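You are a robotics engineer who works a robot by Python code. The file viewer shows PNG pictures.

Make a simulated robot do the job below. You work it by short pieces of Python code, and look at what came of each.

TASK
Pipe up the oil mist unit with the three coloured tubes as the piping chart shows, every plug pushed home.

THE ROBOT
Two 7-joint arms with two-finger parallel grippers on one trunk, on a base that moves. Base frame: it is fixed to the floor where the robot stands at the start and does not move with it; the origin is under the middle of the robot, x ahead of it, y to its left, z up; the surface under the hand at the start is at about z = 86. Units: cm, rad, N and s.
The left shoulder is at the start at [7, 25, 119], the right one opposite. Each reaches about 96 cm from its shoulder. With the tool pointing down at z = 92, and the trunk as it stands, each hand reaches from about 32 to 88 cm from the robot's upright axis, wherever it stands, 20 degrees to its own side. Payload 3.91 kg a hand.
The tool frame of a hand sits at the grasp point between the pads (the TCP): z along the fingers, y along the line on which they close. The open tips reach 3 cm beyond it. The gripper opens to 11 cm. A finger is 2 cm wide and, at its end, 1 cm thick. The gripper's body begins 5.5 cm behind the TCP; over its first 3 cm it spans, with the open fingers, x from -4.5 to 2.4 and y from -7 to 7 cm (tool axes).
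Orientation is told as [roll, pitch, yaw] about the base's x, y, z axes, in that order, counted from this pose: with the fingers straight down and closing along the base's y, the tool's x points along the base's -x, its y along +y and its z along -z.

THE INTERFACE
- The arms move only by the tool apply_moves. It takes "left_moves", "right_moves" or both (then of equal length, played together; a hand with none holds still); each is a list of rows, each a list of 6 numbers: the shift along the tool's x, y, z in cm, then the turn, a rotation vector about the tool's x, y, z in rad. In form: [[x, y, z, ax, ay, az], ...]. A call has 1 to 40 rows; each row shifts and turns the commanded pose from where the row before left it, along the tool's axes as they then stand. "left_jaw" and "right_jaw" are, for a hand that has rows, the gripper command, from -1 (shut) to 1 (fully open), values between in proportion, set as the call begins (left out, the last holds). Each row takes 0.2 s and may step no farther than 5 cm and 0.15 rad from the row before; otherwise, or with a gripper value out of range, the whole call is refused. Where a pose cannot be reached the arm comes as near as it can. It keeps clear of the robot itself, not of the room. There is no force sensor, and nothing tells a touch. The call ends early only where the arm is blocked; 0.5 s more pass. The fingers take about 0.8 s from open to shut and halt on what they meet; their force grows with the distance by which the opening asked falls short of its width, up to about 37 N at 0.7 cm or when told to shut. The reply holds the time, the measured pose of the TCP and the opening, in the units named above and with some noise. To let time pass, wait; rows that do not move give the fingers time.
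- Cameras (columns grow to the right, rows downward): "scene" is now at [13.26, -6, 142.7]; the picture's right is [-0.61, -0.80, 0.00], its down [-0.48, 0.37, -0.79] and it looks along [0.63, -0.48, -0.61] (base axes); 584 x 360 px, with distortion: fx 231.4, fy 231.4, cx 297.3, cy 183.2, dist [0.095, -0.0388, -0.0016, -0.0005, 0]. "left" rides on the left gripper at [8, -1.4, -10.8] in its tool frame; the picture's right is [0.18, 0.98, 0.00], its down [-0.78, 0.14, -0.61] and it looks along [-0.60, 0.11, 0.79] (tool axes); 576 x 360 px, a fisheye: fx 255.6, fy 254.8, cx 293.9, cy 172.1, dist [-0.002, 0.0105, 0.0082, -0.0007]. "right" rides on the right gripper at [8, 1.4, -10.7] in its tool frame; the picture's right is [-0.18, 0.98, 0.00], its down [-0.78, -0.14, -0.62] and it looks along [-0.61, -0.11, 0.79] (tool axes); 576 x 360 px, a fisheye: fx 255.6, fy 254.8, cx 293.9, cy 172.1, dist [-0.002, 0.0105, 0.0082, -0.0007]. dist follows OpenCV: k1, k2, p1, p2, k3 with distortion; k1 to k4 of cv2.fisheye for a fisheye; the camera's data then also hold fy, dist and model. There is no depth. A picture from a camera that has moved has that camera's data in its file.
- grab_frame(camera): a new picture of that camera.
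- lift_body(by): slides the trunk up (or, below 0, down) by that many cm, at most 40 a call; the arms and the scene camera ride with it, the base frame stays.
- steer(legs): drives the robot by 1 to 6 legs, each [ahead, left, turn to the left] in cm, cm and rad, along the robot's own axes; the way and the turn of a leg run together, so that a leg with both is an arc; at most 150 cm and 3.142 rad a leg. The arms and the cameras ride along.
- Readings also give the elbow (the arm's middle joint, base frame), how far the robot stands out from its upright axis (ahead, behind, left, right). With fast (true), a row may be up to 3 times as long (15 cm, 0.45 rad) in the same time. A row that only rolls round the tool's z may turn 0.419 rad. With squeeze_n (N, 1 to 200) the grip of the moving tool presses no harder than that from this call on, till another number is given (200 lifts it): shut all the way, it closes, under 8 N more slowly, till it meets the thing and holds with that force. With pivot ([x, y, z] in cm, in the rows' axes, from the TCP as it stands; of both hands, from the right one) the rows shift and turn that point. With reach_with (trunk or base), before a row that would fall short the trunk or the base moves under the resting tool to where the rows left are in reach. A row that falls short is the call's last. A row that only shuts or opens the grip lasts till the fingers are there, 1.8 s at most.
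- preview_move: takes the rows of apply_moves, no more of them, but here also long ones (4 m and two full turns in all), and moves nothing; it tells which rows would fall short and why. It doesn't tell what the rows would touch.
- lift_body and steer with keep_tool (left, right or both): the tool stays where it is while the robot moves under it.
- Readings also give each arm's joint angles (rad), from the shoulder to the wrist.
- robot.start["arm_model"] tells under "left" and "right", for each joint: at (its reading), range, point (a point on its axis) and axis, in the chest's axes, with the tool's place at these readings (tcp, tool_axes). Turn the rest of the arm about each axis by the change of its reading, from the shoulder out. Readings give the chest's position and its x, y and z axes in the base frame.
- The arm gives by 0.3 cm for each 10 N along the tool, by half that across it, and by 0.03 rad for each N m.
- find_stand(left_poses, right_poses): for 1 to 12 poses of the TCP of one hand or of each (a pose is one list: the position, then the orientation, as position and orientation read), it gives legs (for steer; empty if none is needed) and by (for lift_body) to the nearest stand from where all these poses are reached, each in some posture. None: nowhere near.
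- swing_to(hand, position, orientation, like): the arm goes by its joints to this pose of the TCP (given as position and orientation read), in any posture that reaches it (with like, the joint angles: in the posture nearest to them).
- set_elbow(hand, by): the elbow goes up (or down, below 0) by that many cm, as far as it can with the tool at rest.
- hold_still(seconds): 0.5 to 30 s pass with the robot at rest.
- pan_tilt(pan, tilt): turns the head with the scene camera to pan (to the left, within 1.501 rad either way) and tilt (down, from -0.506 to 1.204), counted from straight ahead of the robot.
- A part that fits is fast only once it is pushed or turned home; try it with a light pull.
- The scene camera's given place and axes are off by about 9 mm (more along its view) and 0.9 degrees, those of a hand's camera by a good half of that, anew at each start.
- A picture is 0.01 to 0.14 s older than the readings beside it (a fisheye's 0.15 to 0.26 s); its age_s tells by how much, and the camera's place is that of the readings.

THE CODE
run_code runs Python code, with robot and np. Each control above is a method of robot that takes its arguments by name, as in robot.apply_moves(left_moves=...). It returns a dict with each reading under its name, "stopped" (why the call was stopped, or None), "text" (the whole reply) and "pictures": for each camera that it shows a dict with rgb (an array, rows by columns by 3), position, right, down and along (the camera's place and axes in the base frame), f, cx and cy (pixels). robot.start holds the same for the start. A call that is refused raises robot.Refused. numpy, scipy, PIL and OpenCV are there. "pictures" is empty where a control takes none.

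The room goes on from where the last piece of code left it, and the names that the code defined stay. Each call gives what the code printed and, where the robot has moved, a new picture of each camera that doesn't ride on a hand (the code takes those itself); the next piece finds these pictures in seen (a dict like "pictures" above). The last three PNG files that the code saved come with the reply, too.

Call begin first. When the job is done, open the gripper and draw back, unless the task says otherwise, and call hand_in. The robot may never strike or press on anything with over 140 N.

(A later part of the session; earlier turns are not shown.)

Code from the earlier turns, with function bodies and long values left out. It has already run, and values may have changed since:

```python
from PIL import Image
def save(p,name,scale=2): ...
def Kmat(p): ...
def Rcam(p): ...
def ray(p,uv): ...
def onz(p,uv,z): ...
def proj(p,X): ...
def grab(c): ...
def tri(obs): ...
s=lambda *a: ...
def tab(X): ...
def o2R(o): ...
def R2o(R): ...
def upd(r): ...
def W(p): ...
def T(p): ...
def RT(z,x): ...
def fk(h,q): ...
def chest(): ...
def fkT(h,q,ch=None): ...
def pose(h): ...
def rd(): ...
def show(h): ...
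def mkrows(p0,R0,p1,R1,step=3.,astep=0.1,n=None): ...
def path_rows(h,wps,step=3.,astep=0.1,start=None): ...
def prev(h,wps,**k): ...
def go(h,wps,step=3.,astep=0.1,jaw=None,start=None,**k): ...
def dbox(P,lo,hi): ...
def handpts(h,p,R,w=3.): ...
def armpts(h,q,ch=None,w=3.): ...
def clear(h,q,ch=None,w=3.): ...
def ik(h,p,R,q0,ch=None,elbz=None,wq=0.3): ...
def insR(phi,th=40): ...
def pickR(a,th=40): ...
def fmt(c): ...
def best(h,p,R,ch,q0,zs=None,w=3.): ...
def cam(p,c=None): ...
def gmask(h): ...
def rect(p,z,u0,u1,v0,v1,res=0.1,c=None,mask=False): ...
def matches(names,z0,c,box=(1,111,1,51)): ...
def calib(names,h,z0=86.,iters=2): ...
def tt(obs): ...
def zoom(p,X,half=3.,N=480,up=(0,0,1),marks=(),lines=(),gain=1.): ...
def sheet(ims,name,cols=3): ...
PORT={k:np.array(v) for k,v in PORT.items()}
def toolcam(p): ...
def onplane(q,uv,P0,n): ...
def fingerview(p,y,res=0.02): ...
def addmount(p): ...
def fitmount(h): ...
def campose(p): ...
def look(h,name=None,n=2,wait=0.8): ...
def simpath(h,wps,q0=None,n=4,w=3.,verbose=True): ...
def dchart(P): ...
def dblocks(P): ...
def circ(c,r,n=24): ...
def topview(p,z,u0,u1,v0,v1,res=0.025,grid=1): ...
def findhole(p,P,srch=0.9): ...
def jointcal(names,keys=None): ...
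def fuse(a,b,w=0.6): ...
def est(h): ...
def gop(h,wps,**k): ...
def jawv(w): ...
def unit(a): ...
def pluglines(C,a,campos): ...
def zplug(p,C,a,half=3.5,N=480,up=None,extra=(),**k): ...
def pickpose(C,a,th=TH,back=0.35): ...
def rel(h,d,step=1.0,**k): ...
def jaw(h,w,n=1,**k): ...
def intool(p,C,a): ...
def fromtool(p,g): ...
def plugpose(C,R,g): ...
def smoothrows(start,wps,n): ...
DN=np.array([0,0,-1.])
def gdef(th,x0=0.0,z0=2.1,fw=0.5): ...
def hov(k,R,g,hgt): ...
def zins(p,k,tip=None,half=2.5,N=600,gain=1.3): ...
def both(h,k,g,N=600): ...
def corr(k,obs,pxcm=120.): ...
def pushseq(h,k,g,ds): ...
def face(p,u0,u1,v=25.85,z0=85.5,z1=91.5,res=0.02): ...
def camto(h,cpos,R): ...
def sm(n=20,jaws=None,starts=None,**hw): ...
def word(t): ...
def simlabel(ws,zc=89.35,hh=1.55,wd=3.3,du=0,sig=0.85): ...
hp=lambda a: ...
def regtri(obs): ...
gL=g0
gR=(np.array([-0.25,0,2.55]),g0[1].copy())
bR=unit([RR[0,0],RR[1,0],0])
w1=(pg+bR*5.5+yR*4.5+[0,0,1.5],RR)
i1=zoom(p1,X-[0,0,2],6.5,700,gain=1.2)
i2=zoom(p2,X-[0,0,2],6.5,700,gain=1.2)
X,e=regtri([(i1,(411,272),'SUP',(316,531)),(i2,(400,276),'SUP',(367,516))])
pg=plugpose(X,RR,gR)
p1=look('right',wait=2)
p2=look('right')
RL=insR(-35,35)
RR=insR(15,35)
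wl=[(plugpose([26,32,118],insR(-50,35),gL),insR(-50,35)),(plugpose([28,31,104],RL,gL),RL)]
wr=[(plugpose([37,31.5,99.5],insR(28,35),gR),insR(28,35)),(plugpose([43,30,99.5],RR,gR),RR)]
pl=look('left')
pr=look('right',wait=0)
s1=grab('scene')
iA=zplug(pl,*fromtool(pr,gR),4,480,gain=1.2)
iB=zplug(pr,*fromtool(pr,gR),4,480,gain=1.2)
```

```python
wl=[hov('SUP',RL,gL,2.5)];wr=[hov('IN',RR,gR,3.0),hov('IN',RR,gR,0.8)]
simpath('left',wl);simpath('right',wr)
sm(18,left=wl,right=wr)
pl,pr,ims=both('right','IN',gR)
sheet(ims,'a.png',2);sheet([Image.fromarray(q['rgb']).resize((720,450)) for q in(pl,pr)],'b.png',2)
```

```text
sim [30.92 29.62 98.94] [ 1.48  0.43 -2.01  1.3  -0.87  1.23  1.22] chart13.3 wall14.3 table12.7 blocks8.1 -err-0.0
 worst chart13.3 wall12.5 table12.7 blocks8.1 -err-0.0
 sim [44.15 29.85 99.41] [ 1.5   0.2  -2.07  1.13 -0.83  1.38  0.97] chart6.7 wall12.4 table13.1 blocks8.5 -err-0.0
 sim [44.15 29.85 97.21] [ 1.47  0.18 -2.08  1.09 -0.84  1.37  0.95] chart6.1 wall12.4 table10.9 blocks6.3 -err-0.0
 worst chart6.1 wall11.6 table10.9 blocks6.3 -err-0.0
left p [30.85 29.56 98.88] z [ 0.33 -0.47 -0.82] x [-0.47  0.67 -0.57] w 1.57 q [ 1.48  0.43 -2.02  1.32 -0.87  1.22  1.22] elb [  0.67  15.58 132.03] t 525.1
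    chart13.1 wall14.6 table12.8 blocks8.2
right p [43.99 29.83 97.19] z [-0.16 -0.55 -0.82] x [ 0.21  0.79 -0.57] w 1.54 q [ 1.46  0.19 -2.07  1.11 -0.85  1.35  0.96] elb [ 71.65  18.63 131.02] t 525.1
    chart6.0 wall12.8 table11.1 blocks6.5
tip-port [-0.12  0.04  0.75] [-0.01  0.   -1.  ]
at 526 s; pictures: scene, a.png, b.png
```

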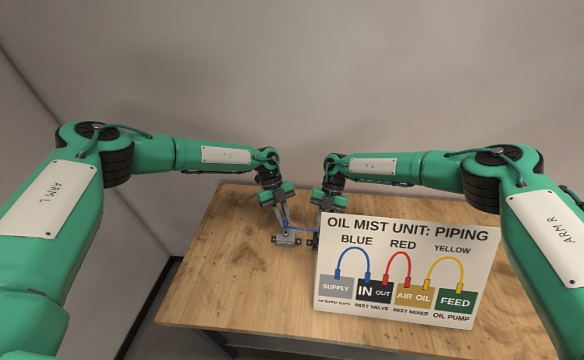

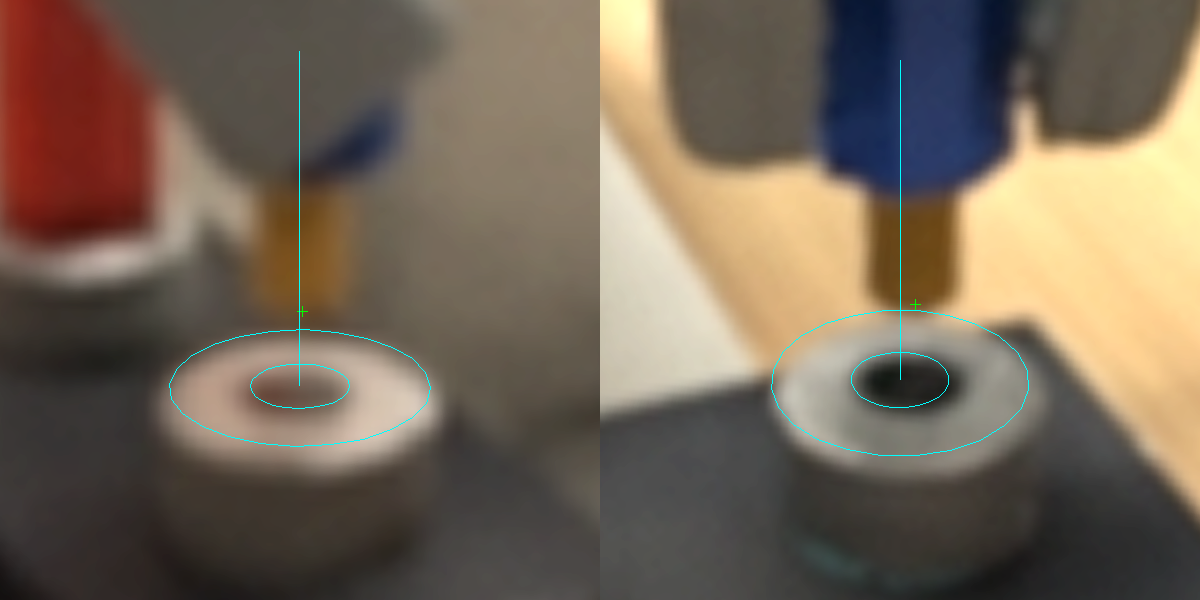

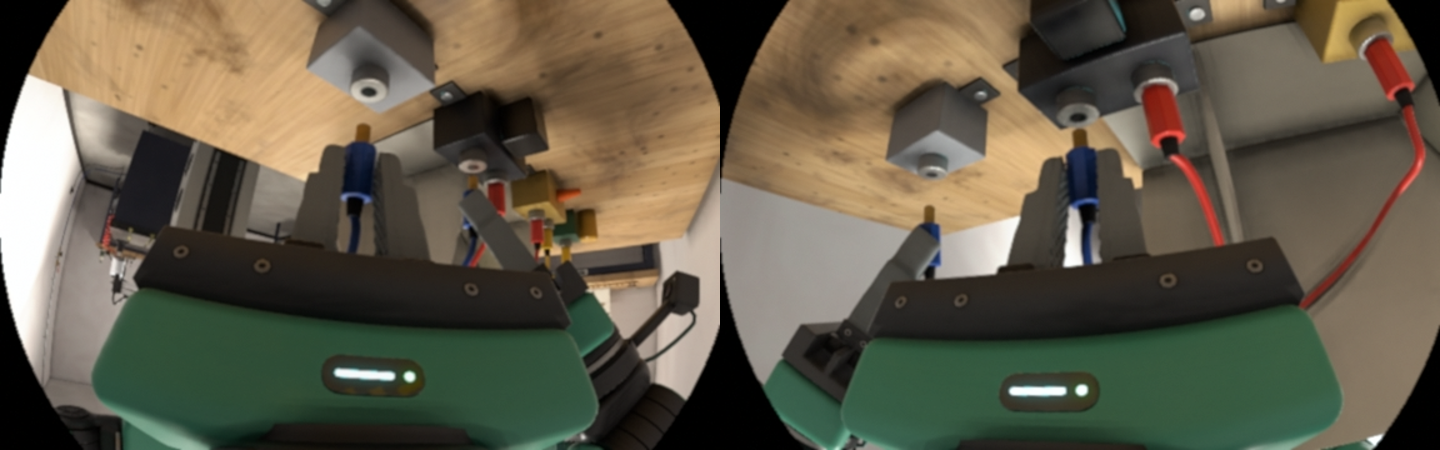

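```python
sheet([zplug(pr,*fromtool(pl,gL),4,500,gain=1.2),zplug(pl,*fromtool(pl,gL),4,500,gain=1.2)],'b.png')
rel('right',corr('IN',[(pl,-5),(pr,0)]))
pl,pr=pushseq('right','IN',gR,[0.5,0.8])
```

```text
corr [0.02 0.04]
right p [44.   29.83 97.2 ] z [-0.16 -0.55 -0.82] x [ 0.21  0.79 -0.57] w 1.54 q [ 1.46  0.19 -2.07  1.11 -0.85  1.35  0.96] elb [ 71.65  18.63 131.02] t 526.2
right p [43.96 29.75 96.62] z [-0.16 -0.55 -0.82] x [ 0.21  0.79 -0.57] w 1.54 q [ 1.46  0.18 -2.08  1.1  -0.85  1.35  0.96] elb [ 71.31  18.65 130.38] t 527.1
   tip-port [-0.1   0.13  0.21] [-0.01  0.   -1.  ]
right p [44.04 29.84 95.93] z [-0.15 -0.55 -0.82] x [ 0.21  0.79 -0.57] w 1.54 q [ 1.44  0.18 -2.08  1.08 -0.85  1.35  0.95] elb [ 71.29  18.41 130.07] t 528.9
   tip-port [-0.02  0.12 -0.53] [-0.01 -0.   -1.  ]
at 530 s; pictures: scene, b.png, a.png
```

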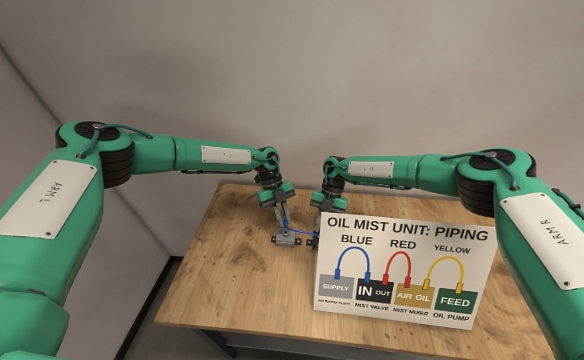

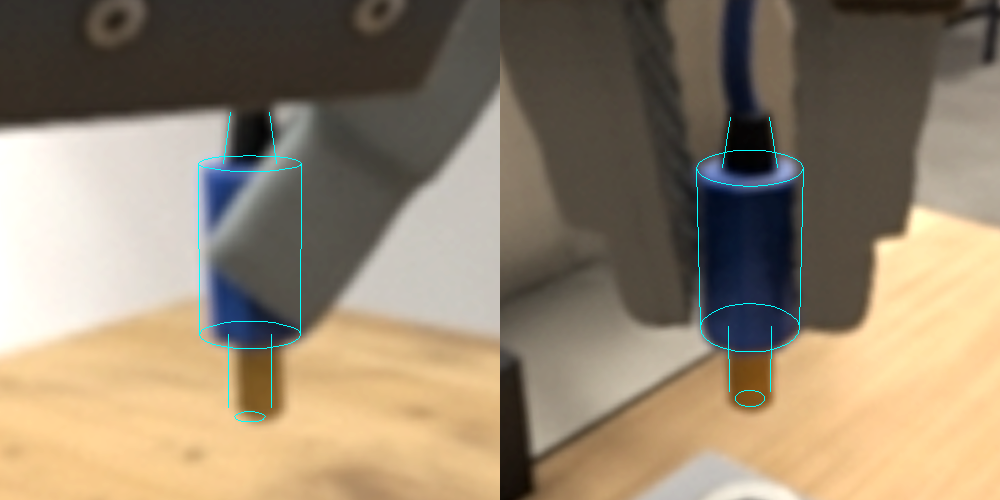

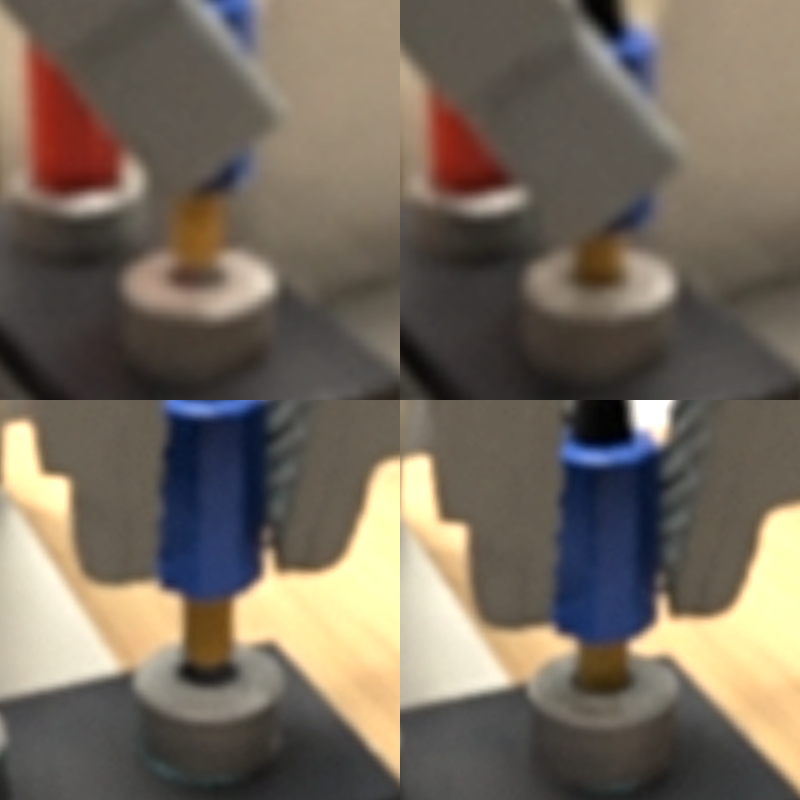

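```python
pl,pr=pushseq('right','IN',gR,[0.8,0.45,0.35])
```

```text
right p [44.24 29.87 95.39] z [-0.15 -0.56 -0.82] x [ 0.21  0.79 -0.58] w 1.54 q [ 1.43  0.17 -2.08  1.06 -0.86  1.35  0.94] elb [ 70.68  18.4  129.29] t 530.8
   tip-port [-0.01 -0.02 -0.95] [-0.01 -0.   -1.  ]
right p [44.08 29.78 95.33] z [-0.15 -0.56 -0.81] x [ 0.2   0.79 -0.58] w 1.54 q [ 1.42  0.17 -2.08  1.05 -0.85  1.36  0.93] elb [ 70.85  18.24 129.26] t 532.3
   tip-port [-0.08 -0.02 -1.08] [-0.01 -0.01 -1.  ]
right p [44.14 29.82 94.9 ] z [-0.15 -0.56 -0.81] x [ 0.21  0.79 -0.58] w 1.54 q [ 1.42  0.16 -2.08  1.04 -0.85  1.36  0.93] elb [ 70.96  18.14 129.23] t 533.8
   tip-port [-0.12 -0.11 -1.53] [-0.01 -0.01 -1.  ]
at 535 s; pictures: scene, a.png
```

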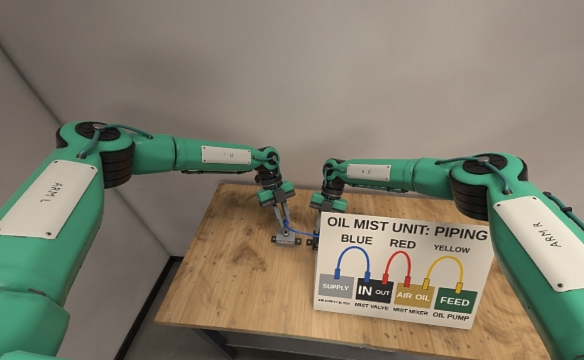

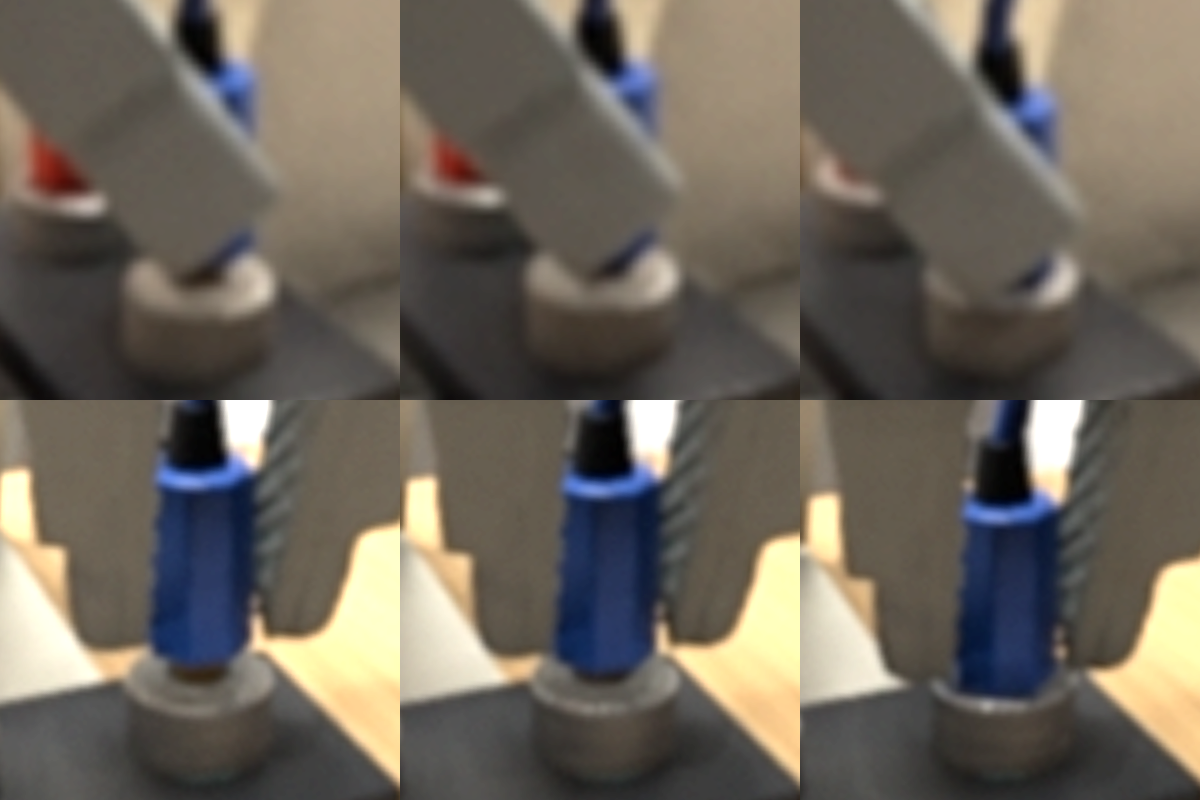

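```python
pl,pr=pushseq('right','IN',gR,[0.2,-0.78,-0.3])
rel('right',[0,0,-0.3],step=0.3)
jaw('right',2.5)
pR,RRc=est('right')
sm(10,right=[(pR-RRc[:,2]*3.5,RRc)]);p2=look('right')
zoom(p2,PORT['IN']+[0,0,1.2],3,500,gain=1.3).save('b.png')
sm(8,left=[hov('SUP',RL,gL,0.8)])
pl,pr,ims=both('left','SUP',gL)
sheet(ims,'c.png',2)
```

```text
right p [44.14 29.83 94.9 ] z [-0.15 -0.56 -0.81] x [ 0.21  0.78 -0.58] w 1.54 q [ 1.42  0.16 -2.08  1.03 -0.85  1.36  0.92] elb [ 70.28  18.45 128.94] t 535.3
   tip-port [-0.14  0.09 -1.54] [-0.01 -0.01 -1.  ]
right p [44.15 29.79 94.91] z [-0.15 -0.56 -0.82] x [ 0.2   0.79 -0.58] w 1.54 q [ 1.42  0.17 -2.08  1.06 -0.86  1.35  0.93] elb [ 70.82  18.32 129.12] t 537.1
   tip-port [-0.16  0.11 -1.59] [-0.01  0.   -1.  ]
right p [44.14 29.78 94.91] z [-0.15 -0.56 -0.82] x [ 0.21  0.79 -0.57] w 1.54 q [ 1.42  0.17 -2.08  1.06 -0.86  1.34  0.94] elb [ 71.16  18.41 129.53] t 538.5
   tip-port [-0.01  0.03 -1.57] [-0.  0. -1.]
right p [44.13 29.78 94.92] z [-0.15 -0.55 -0.82] x [ 0.21  0.79 -0.57] w 1.54 q [ 1.42  0.17 -2.08  1.06 -0.87  1.34  0.94] elb [ 71.16  18.41 129.53] t 539.7
width 2.47
right p [44.62 31.86 97.71] z [-0.15 -0.55 -0.82] x [ 0.21  0.79 -0.57] w 2.47 q [ 1.46  0.17 -2.06  1.03 -0.85  1.41  0.92] elb [ 70.74  18.5  130.73] t 542.5
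    chart7.3 wall10.9 table11.6 blocks7.0
left p [30.92 29.77 97.26] z [ 0.33 -0.47 -0.82] x [-0.47  0.67 -0.57] w 1.56 q [ 1.46  0.42 -2.02  1.29 -0.88  1.21  1.2 ] elb [  1.12  15.74 131.22] t 545.1
    chart13.7 wall14.5 table11.3 blocks6.7
tip-port [0.2  0.05 1.03] [ 0. -0. -1.]
at 546 s; pictures: scene, a.png, b.png, c.png
```

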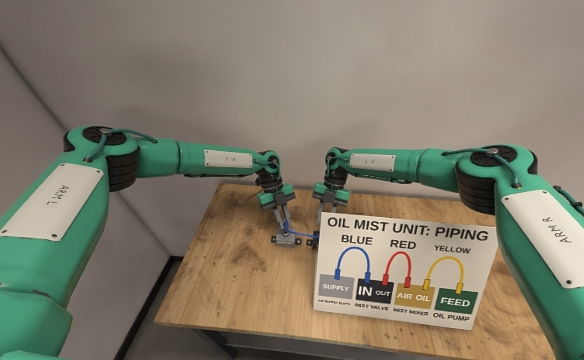

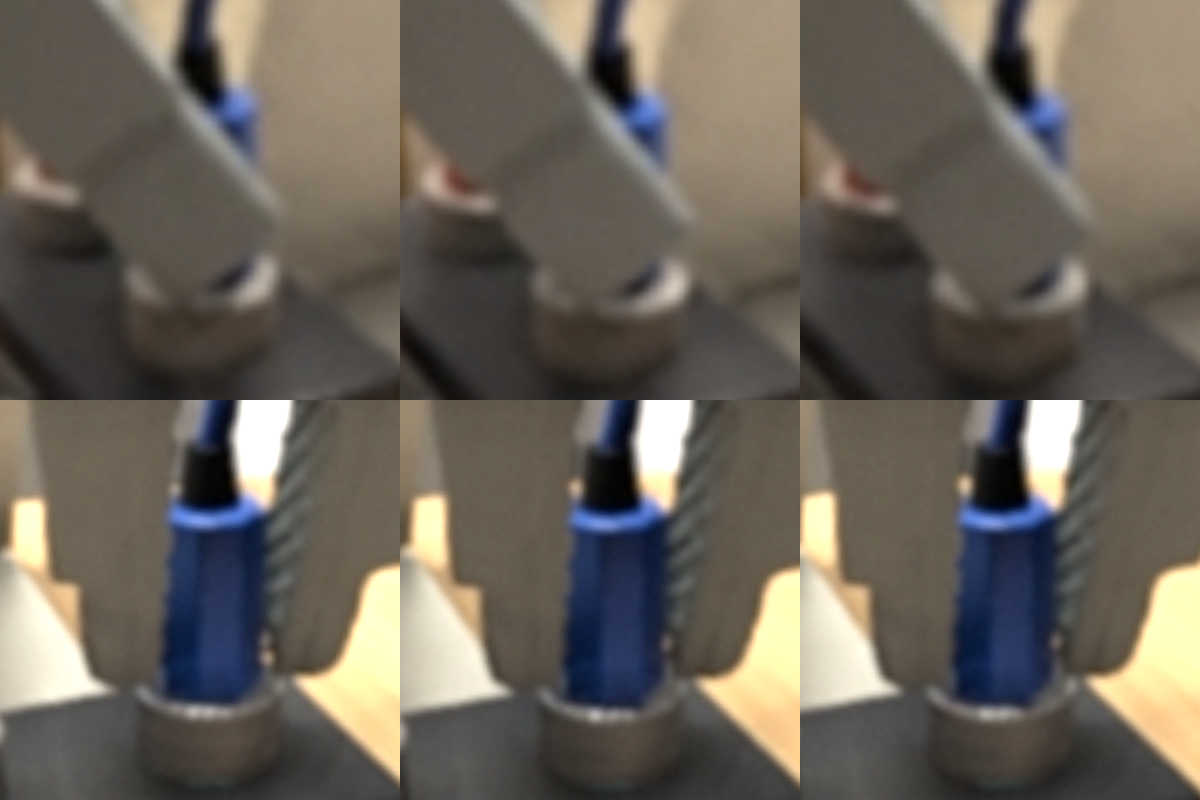

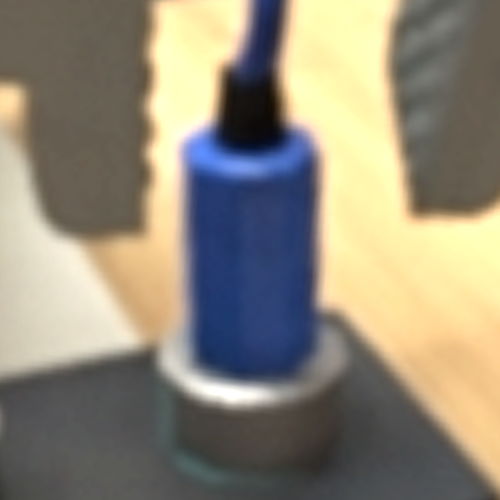

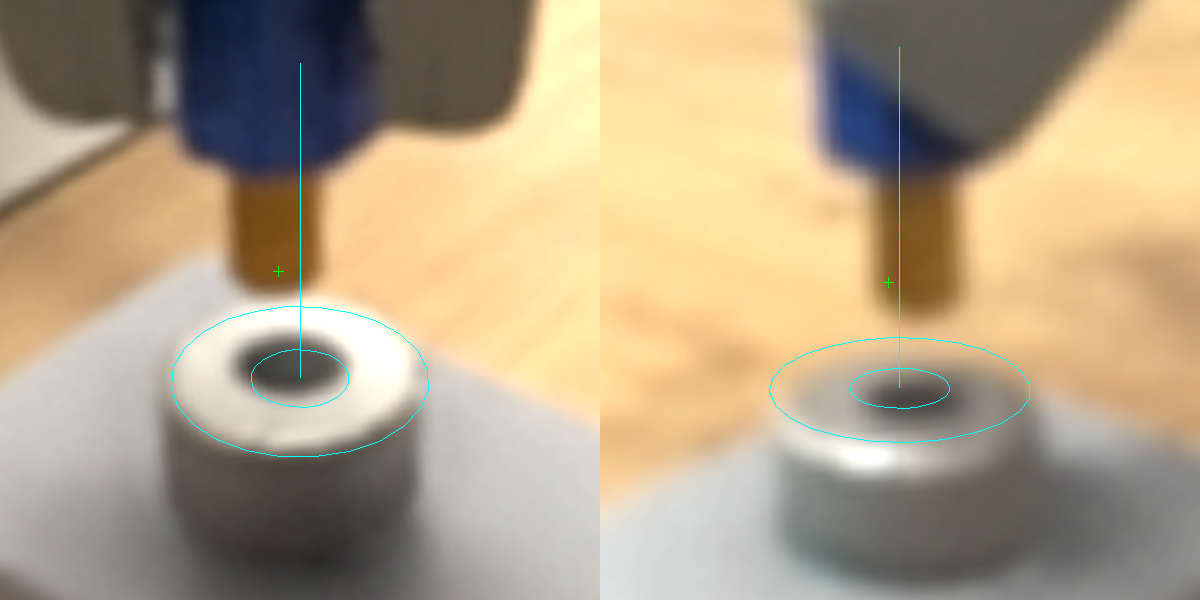

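```python
rel('left',corr('SUP',[(pl,16),(pr,-8)]))
pl,pr=pushseq('left','SUP',gL,[0.6,0.8])
```

```text
corr [-0.06 -0.14]
left p [30.84 29.52 97.29] z [ 0.32 -0.47 -0.82] x [-0.47  0.67 -0.57] w 1.56 q [ 1.46  0.43 -2.02  1.29 -0.88  1.21  1.2 ] elb [  1.12  15.68 130.97] t 546.5
left p [30.86 29.44 96.84] z [ 0.33 -0.47 -0.82] x [-0.47  0.67 -0.57] w 1.56 q [ 1.45  0.42 -2.02  1.28 -0.89  1.2   1.2 ] elb [  1.32  15.49 130.81] t 547.3
   tip-port [ 0.   -0.09  0.19] [ 0. -0. -1.]
left p [30.84 29.45 96.11] z [ 0.33 -0.47 -0.82] x [-0.47  0.67 -0.57] w 1.56 q [ 1.44  0.41 -2.02  1.27 -0.89  1.2   1.19] elb [  1.25  15.79 130.34] t 549.1
   tip-port [ 0.03 -0.11 -0.32] [-0. -0. -1.]
at 550 s; pictures: scene, a.png
```

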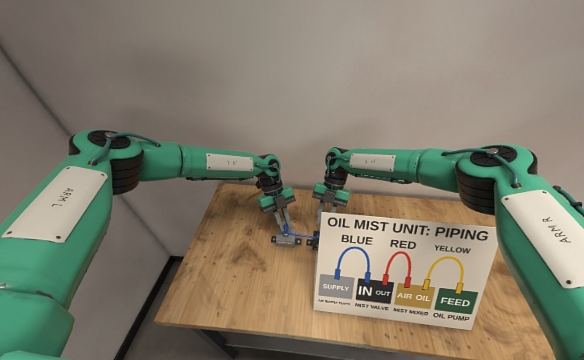

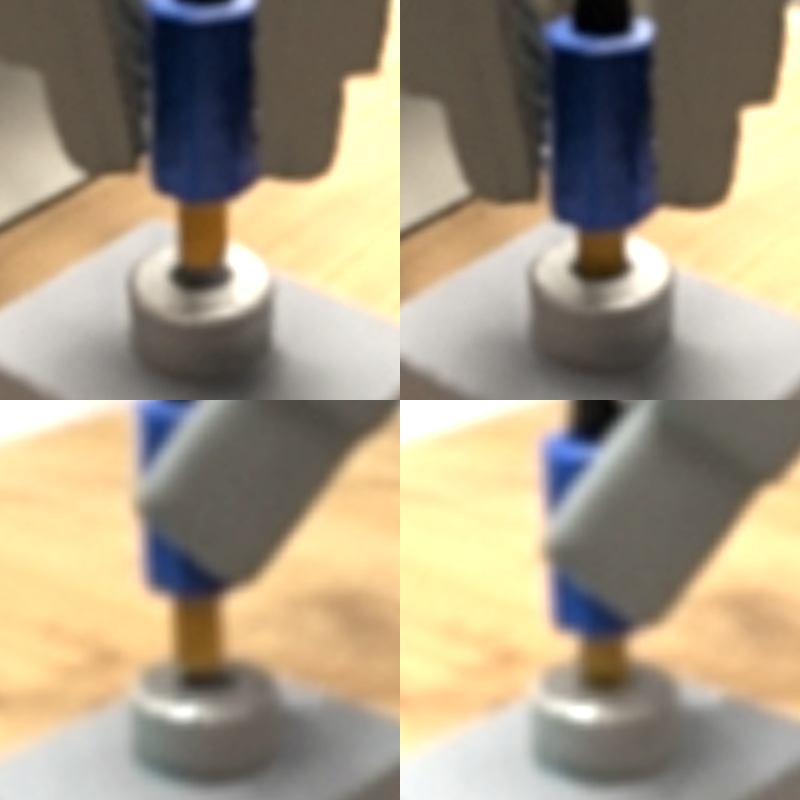

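```python
pl,pr=pushseq('left','SUP',gL,[0.85,0.45,0.4])
```

```text
left p [30.89 29.55 95.65] z [ 0.33 -0.47 -0.82] x [-0.47  0.67 -0.58] w 1.56 q [ 1.42  0.41 -2.02  1.25 -0.88  1.21  1.18] elb [  1.7   15.82 129.77] t 551.0
   tip-port [ 0.02 -0.12 -0.88] [ 0.   -0.01 -1.  ]
left p [30.86 29.69 95.13] z [ 0.33 -0.48 -0.81] x [-0.47  0.67 -0.58] w 1.56 q [ 1.41  0.4  -2.02  1.23 -0.88  1.22  1.17] elb [  2.04  15.61 129.39] t 552.7
   tip-port [ 0.06 -0.11 -1.33] [-0.   -0.01 -1.  ]
left p [30.87 29.63 95.01] z [ 0.33 -0.49 -0.81] x [-0.46  0.66 -0.59] w 1.56 q [ 1.41  0.39 -2.01  1.22 -0.88  1.22  1.16] elb [  2.21  15.72 129.12] t 554.2
   tip-port [ 0.03 -0.16 -1.37] [ 0.   -0.02 -1.  ]
at 555 s; pictures: scene, a.png
```

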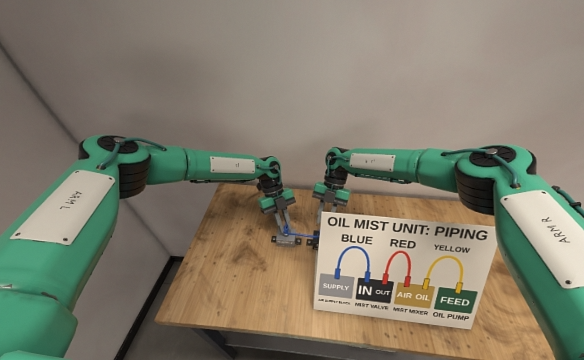

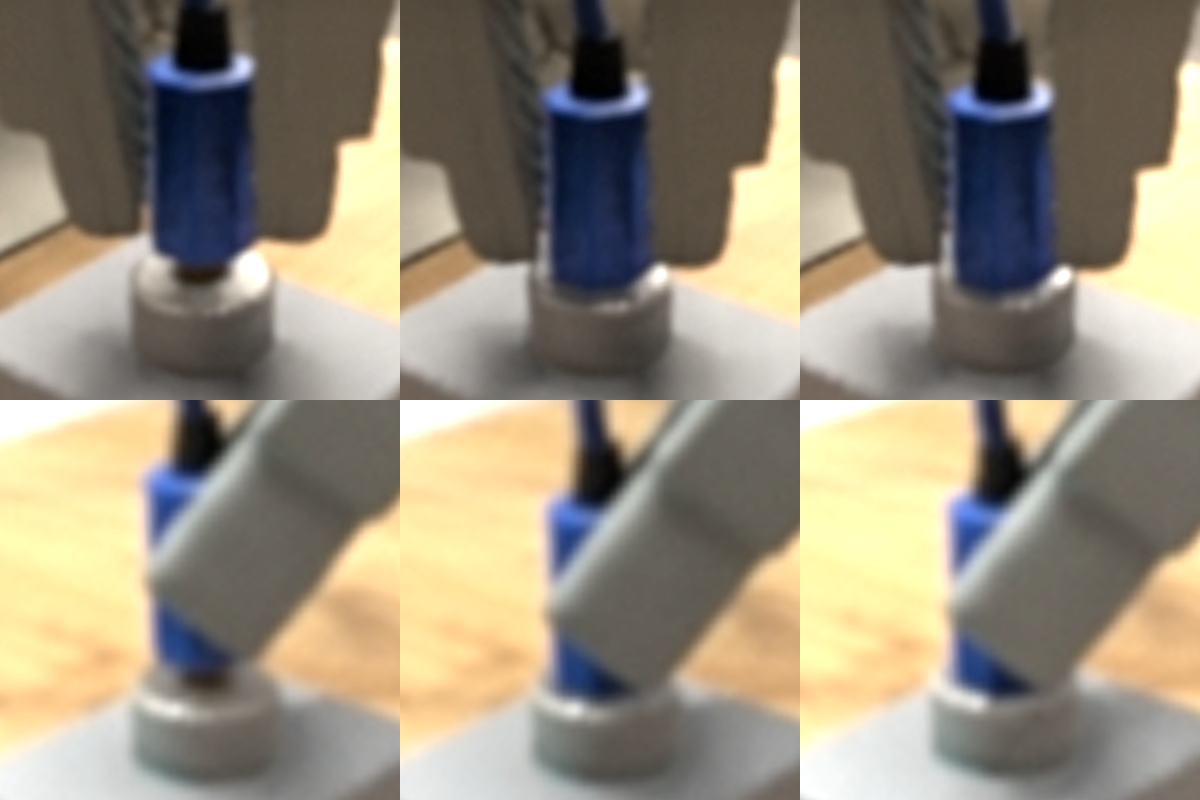

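```python
pl,pr=pushseq('left','SUP',gL,[0.12,-0.76,-0.3])
rel('left',[0,0,-0.3],step=0.3)
jaw('left',3.0)
pL,RLc=est('left')
sm(10,left=[(pL-RLc[:,2]*4,RLc)]);pl=look('left');pr=look('right',wait=0)
sheet([zoom(q,PORT[k]+[0,0,1.2],3,400,gain=1.3) for q in(pl,pr) for k in('SUP','IN','OUT')],'b.png');sheet([Image.fromarray(q['rgb']).resize((720,450)) for q in(pl,pr)],'c.png',2)
```

```text
left p [30.87 29.64 95.  ] z [ 0.33 -0.49 -0.81] x [-0.46  0.66 -0.59] w 1.56 q [ 1.41  0.39 -2.01  1.21 -0.88  1.23  1.16] elb [  2.15  15.75 129.25] t 555.4
   tip-port [-0.12 -0.06 -1.35] [ 0.01 -0.02 -1.  ]
left p [30.87 29.61 95.02] z [ 0.33 -0.48 -0.81] x [-0.47  0.67 -0.58] w 1.56 q [ 1.41  0.4  -2.02  1.24 -0.89  1.21  1.17] elb [  2.21  15.8  129.4 ] t 557.2
   tip-port [-0.02 -0.06 -1.4 ] [-0.   -0.01 -1.  ]
left p [30.88 29.58 95.04] z [ 0.33 -0.47 -0.82] x [-0.47  0.67 -0.58] w 1.56 q [ 1.42  0.41 -2.02  1.25 -0.89  1.2   1.18] elb [  1.71  15.64 129.79] t 558.6
   tip-port [-0.05 -0.16 -1.36] [-0. -0. -1.]
left p [30.98 29.62 95.14] z [ 0.33 -0.47 -0.82] x [-0.47  0.67 -0.57] w 1.56 q [ 1.42  0.41 -2.02  1.24 -0.89  1.2   1.18] elb [  1.75  15.62 129.66] t 559.8
width 3.02
left p [29.45 31.44 98.14] z [ 0.33 -0.48 -0.82] x [-0.47  0.67 -0.58] w 3.02 q [ 1.46  0.42 -2.    1.23 -0.87  1.26  1.16] elb [  1.16  15.37 130.97] t 562.6
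    chart15.4 wall12.8 table12.1 blocks7.6
at 563 s; pictures: scene, a.png, b.png, c.png
```

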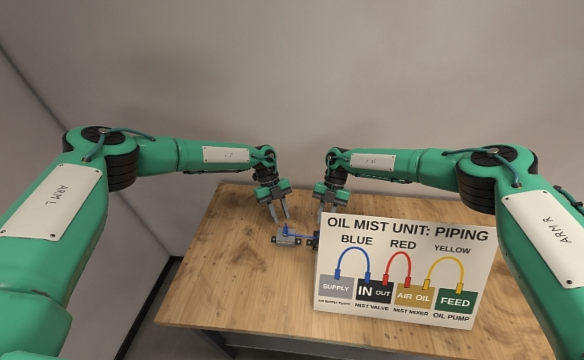

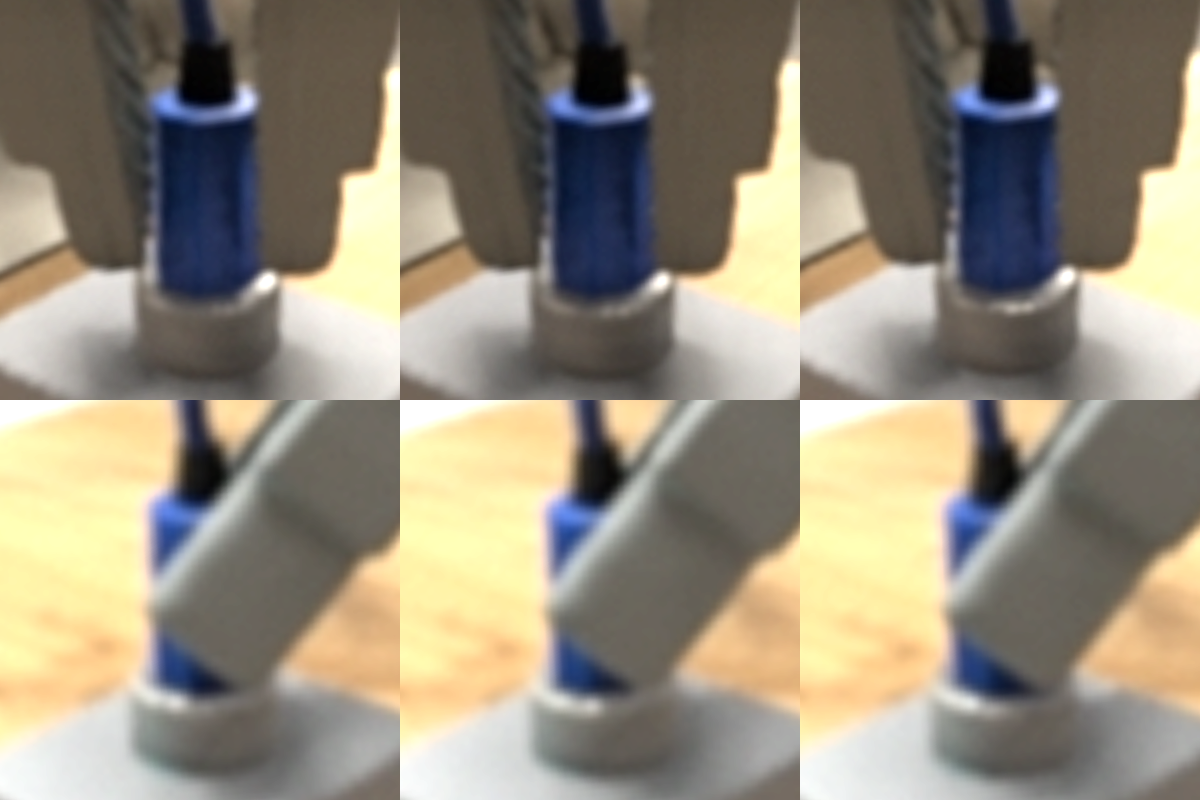

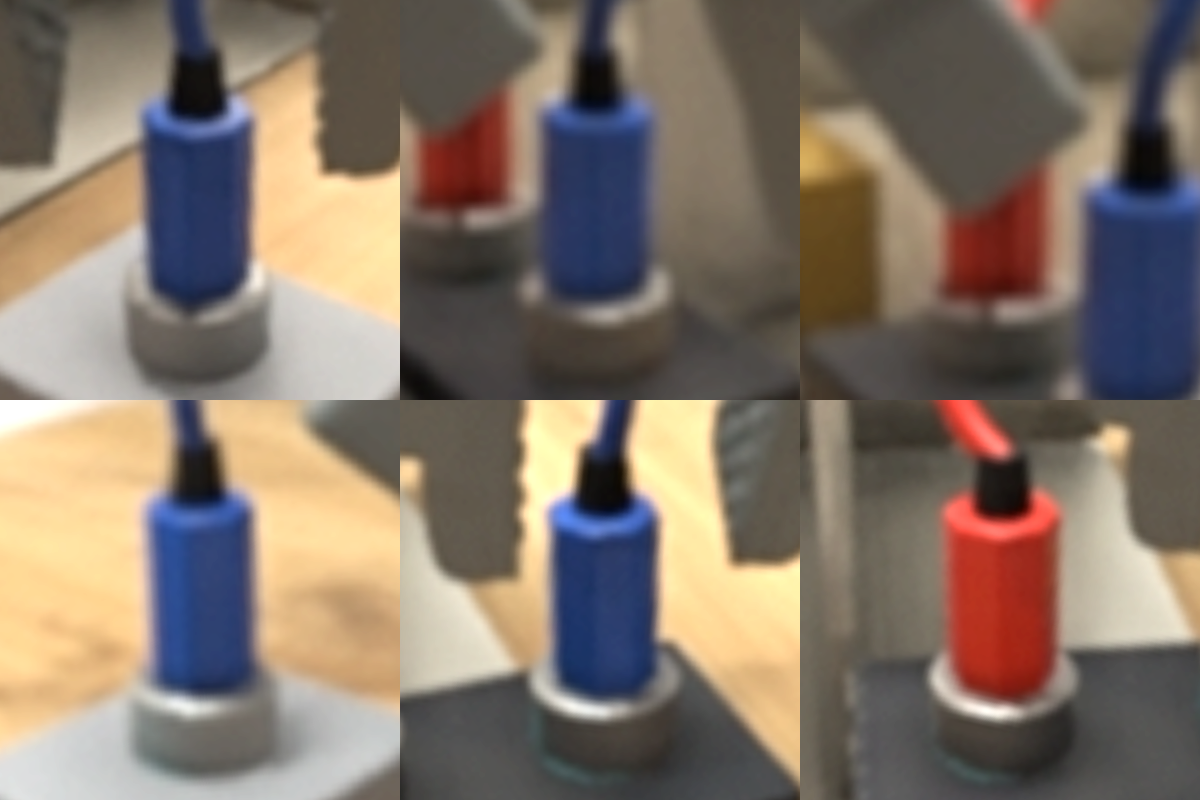

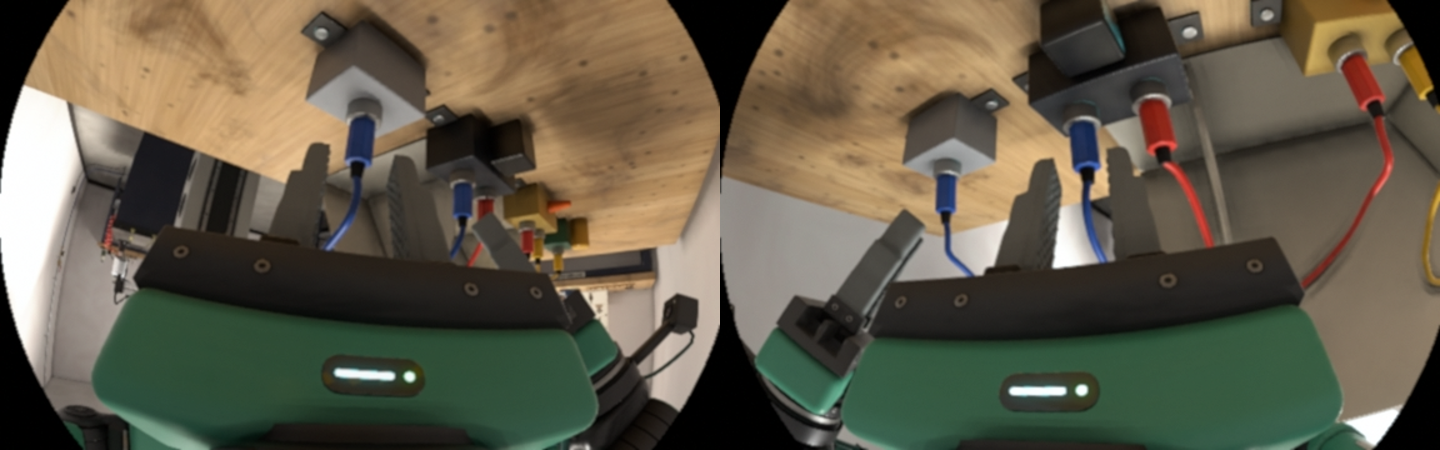

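```python
pR,RRc=est('right');pL,RLc=est('left')
wl=[(pL+[-2,3,3],RLc),([22,34,112],RLc),([22,30,124],RT([0,0,-1],[0,1,0]))]
wr=[(pR+[0.6,3,3],RRc),([50,35,108],RRc),([58,35,107],RRc)]
simpath('left',wl);simpath('right',wr)
sm(28,left=wl,right=wr)
jaw('left',11);pa=look('right')
wr=[([64,35,114],insR(10,20)),([66,34,124],RT([0,0,-1],[0,1,0]))]
simpath('right',wr);sm(16,right=wr);jaw('right',11)
upd(robot.hold_still(seconds=3));pr=look('right');pl=look('left',wait=0);s1=grab('scene')
sheet([zplug(pa,PORT[k]+[0,0,1.4],DN,3,400,gain=1.2) for k in PORT],'a.png')
save(pr,'b.png',2)
for n,P in{'TL':[42.81,21.94,111.97],'BL':[42.8,6.51,87.06]}.items():print(n,proj(cam(s1,np.zeros(6)),P))
zoom(s1,[45,22,100],26,700,marks=[[42.81,21.94,111.97],[42.8,6.51,87.06],[83.81,21.72,112.1]]).save('c.png')
```

```text
sim [ 27.53  34.47 101.06] [ 1.48  0.41 -1.98  1.11 -0.84  1.37  1.1 ] chart18.3 wall9.3 table14.8 blocks11.1 -err-0.0
 sim [ 22.  34. 112.] [ 1.66  0.57 -1.96  1.26 -0.81  1.5   1.15] chart21.9 wall9.8 table25.7 blocks22.3 -err-0.0
 sim [ 22.  30. 124.] [ 2.    0.67 -1.97  1.78 -1.26  1.39  1.  ] chart22.2 wall17.1 table37.9 blocks33.6 -err-0.0
 worst chart16.0 wall9.3 table12.7 blocks8.4 -err-0.0
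 sim [ 45.29  34.79 100.74] [ 1.47  0.13 -2.04  0.89 -0.83  1.51  0.86] chart9.6 wall7.5 table14.4 blocks9.9 -err-0.0
 sim [ 50.  35. 108.] [ 1.6   0.27 -2.03  1.05 -0.81  1.57  0.89] chart10.7 wall7.3 table21.7 blocks17.2 -err-0.0
 sim [ 58.  35. 107.] [ 1.61  0.4  -2.06  1.1  -0.84  1.58  0.8 ] chart10.5 wall7.3 table20.7 blocks16.6 -err-0.0
 worst chart8.0 wall7.3 table12.5 blocks7.9 -err-0.0
left p [ 22.08  29.9  123.96] z [ 0.  0. -1.] x [-0.  1.  0.] w 3.02 q [ 2.02  0.68 -1.98  1.79 -1.26  1.39  1.02] elb [ -7.71   8.15 149.4 ] t 569.5
    chart22.3 wall17.6 table38.3 blocks34.0
right p [ 57.99  34.92 106.96] z [-0.15 -0.56 -0.82] x [ 0.21  0.79 -0.58] w 2.47 q [ 1.62  0.41 -2.07  1.12 -0.83  1.56  0.81] elb [ 79.88  16.51 137.02] t 569.5
    chart10.2 wall7.7 table21.0 blocks16.8
width 10.99
 sim [ 64.  35. 114.] [ 1.82  0.57 -2.11  1.37 -1.01  1.47  0.81] chart11.2 wall9.2 table27.8 blocks23.6 -err-0.0
 sim [ 66.  34. 124.] [ 2.06  0.72 -2.09  1.65 -1.22  1.37  0.8 ] chart15.7 wall13.1 table37.9 blocks33.4 -err-0.0
 worst chart10.4 wall8.4 table22.7 blocks18.5 -err-0.0
right p [ 66.12  33.98 124.06] z [ 0.  0. -1.] x [-0.  1.  0.] w 2.47 q [ 2.06  0.73 -2.08  1.67 -1.23  1.38  0.82] elb [ 91.09   7.07 149.69] t 574.9
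    chart15.5 wall13.7 table38.2 blocks33.7
width 10.99
TL [[322.61 211.08]]
BL [[314.46 311.95]]
at 580 s; pictures: scene, a.png, b.png, c.png
```

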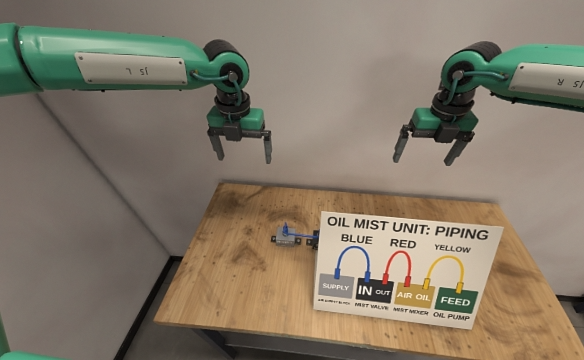

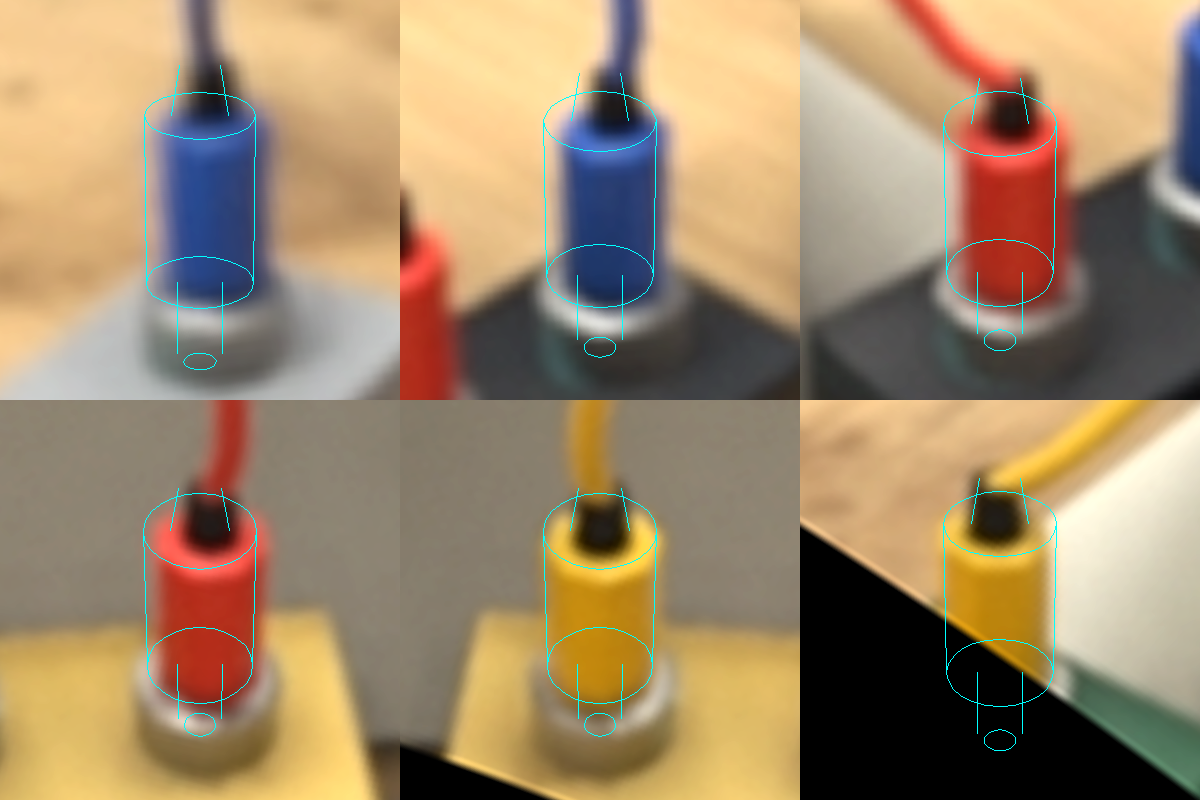

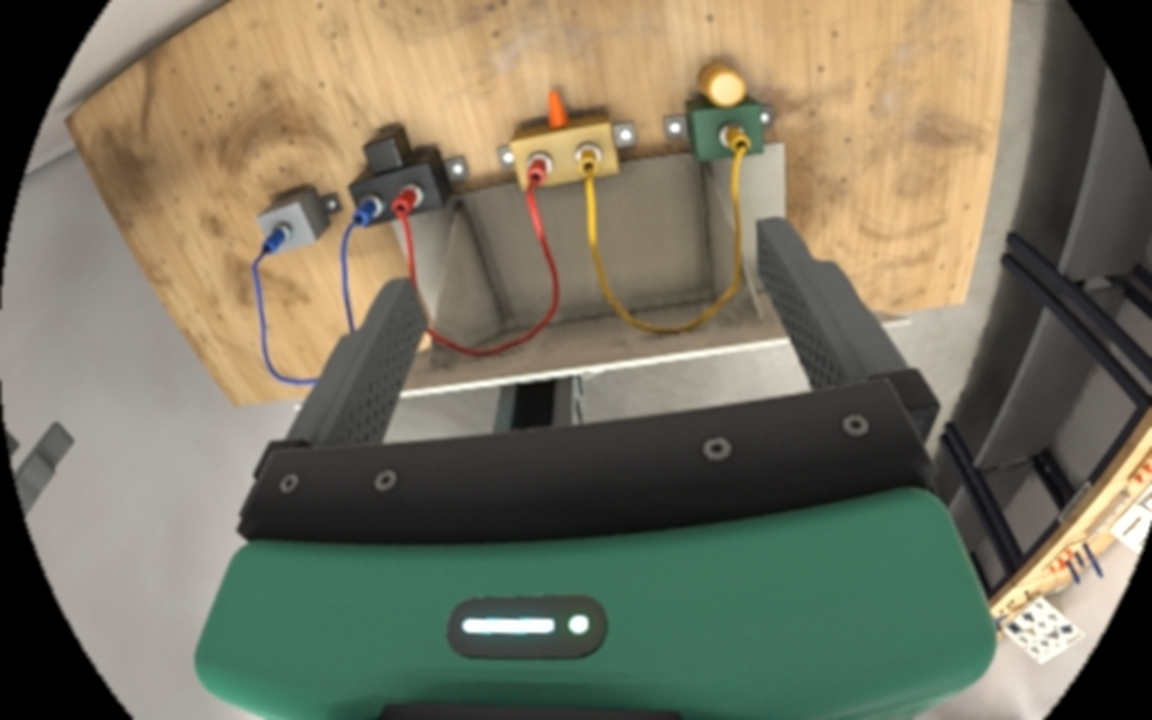

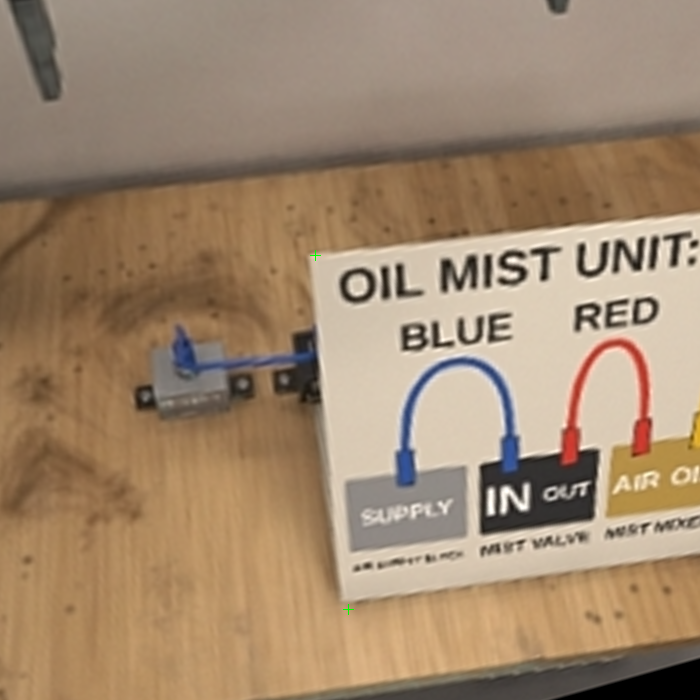

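Request:
hand_in()

```text
Handed in.
```

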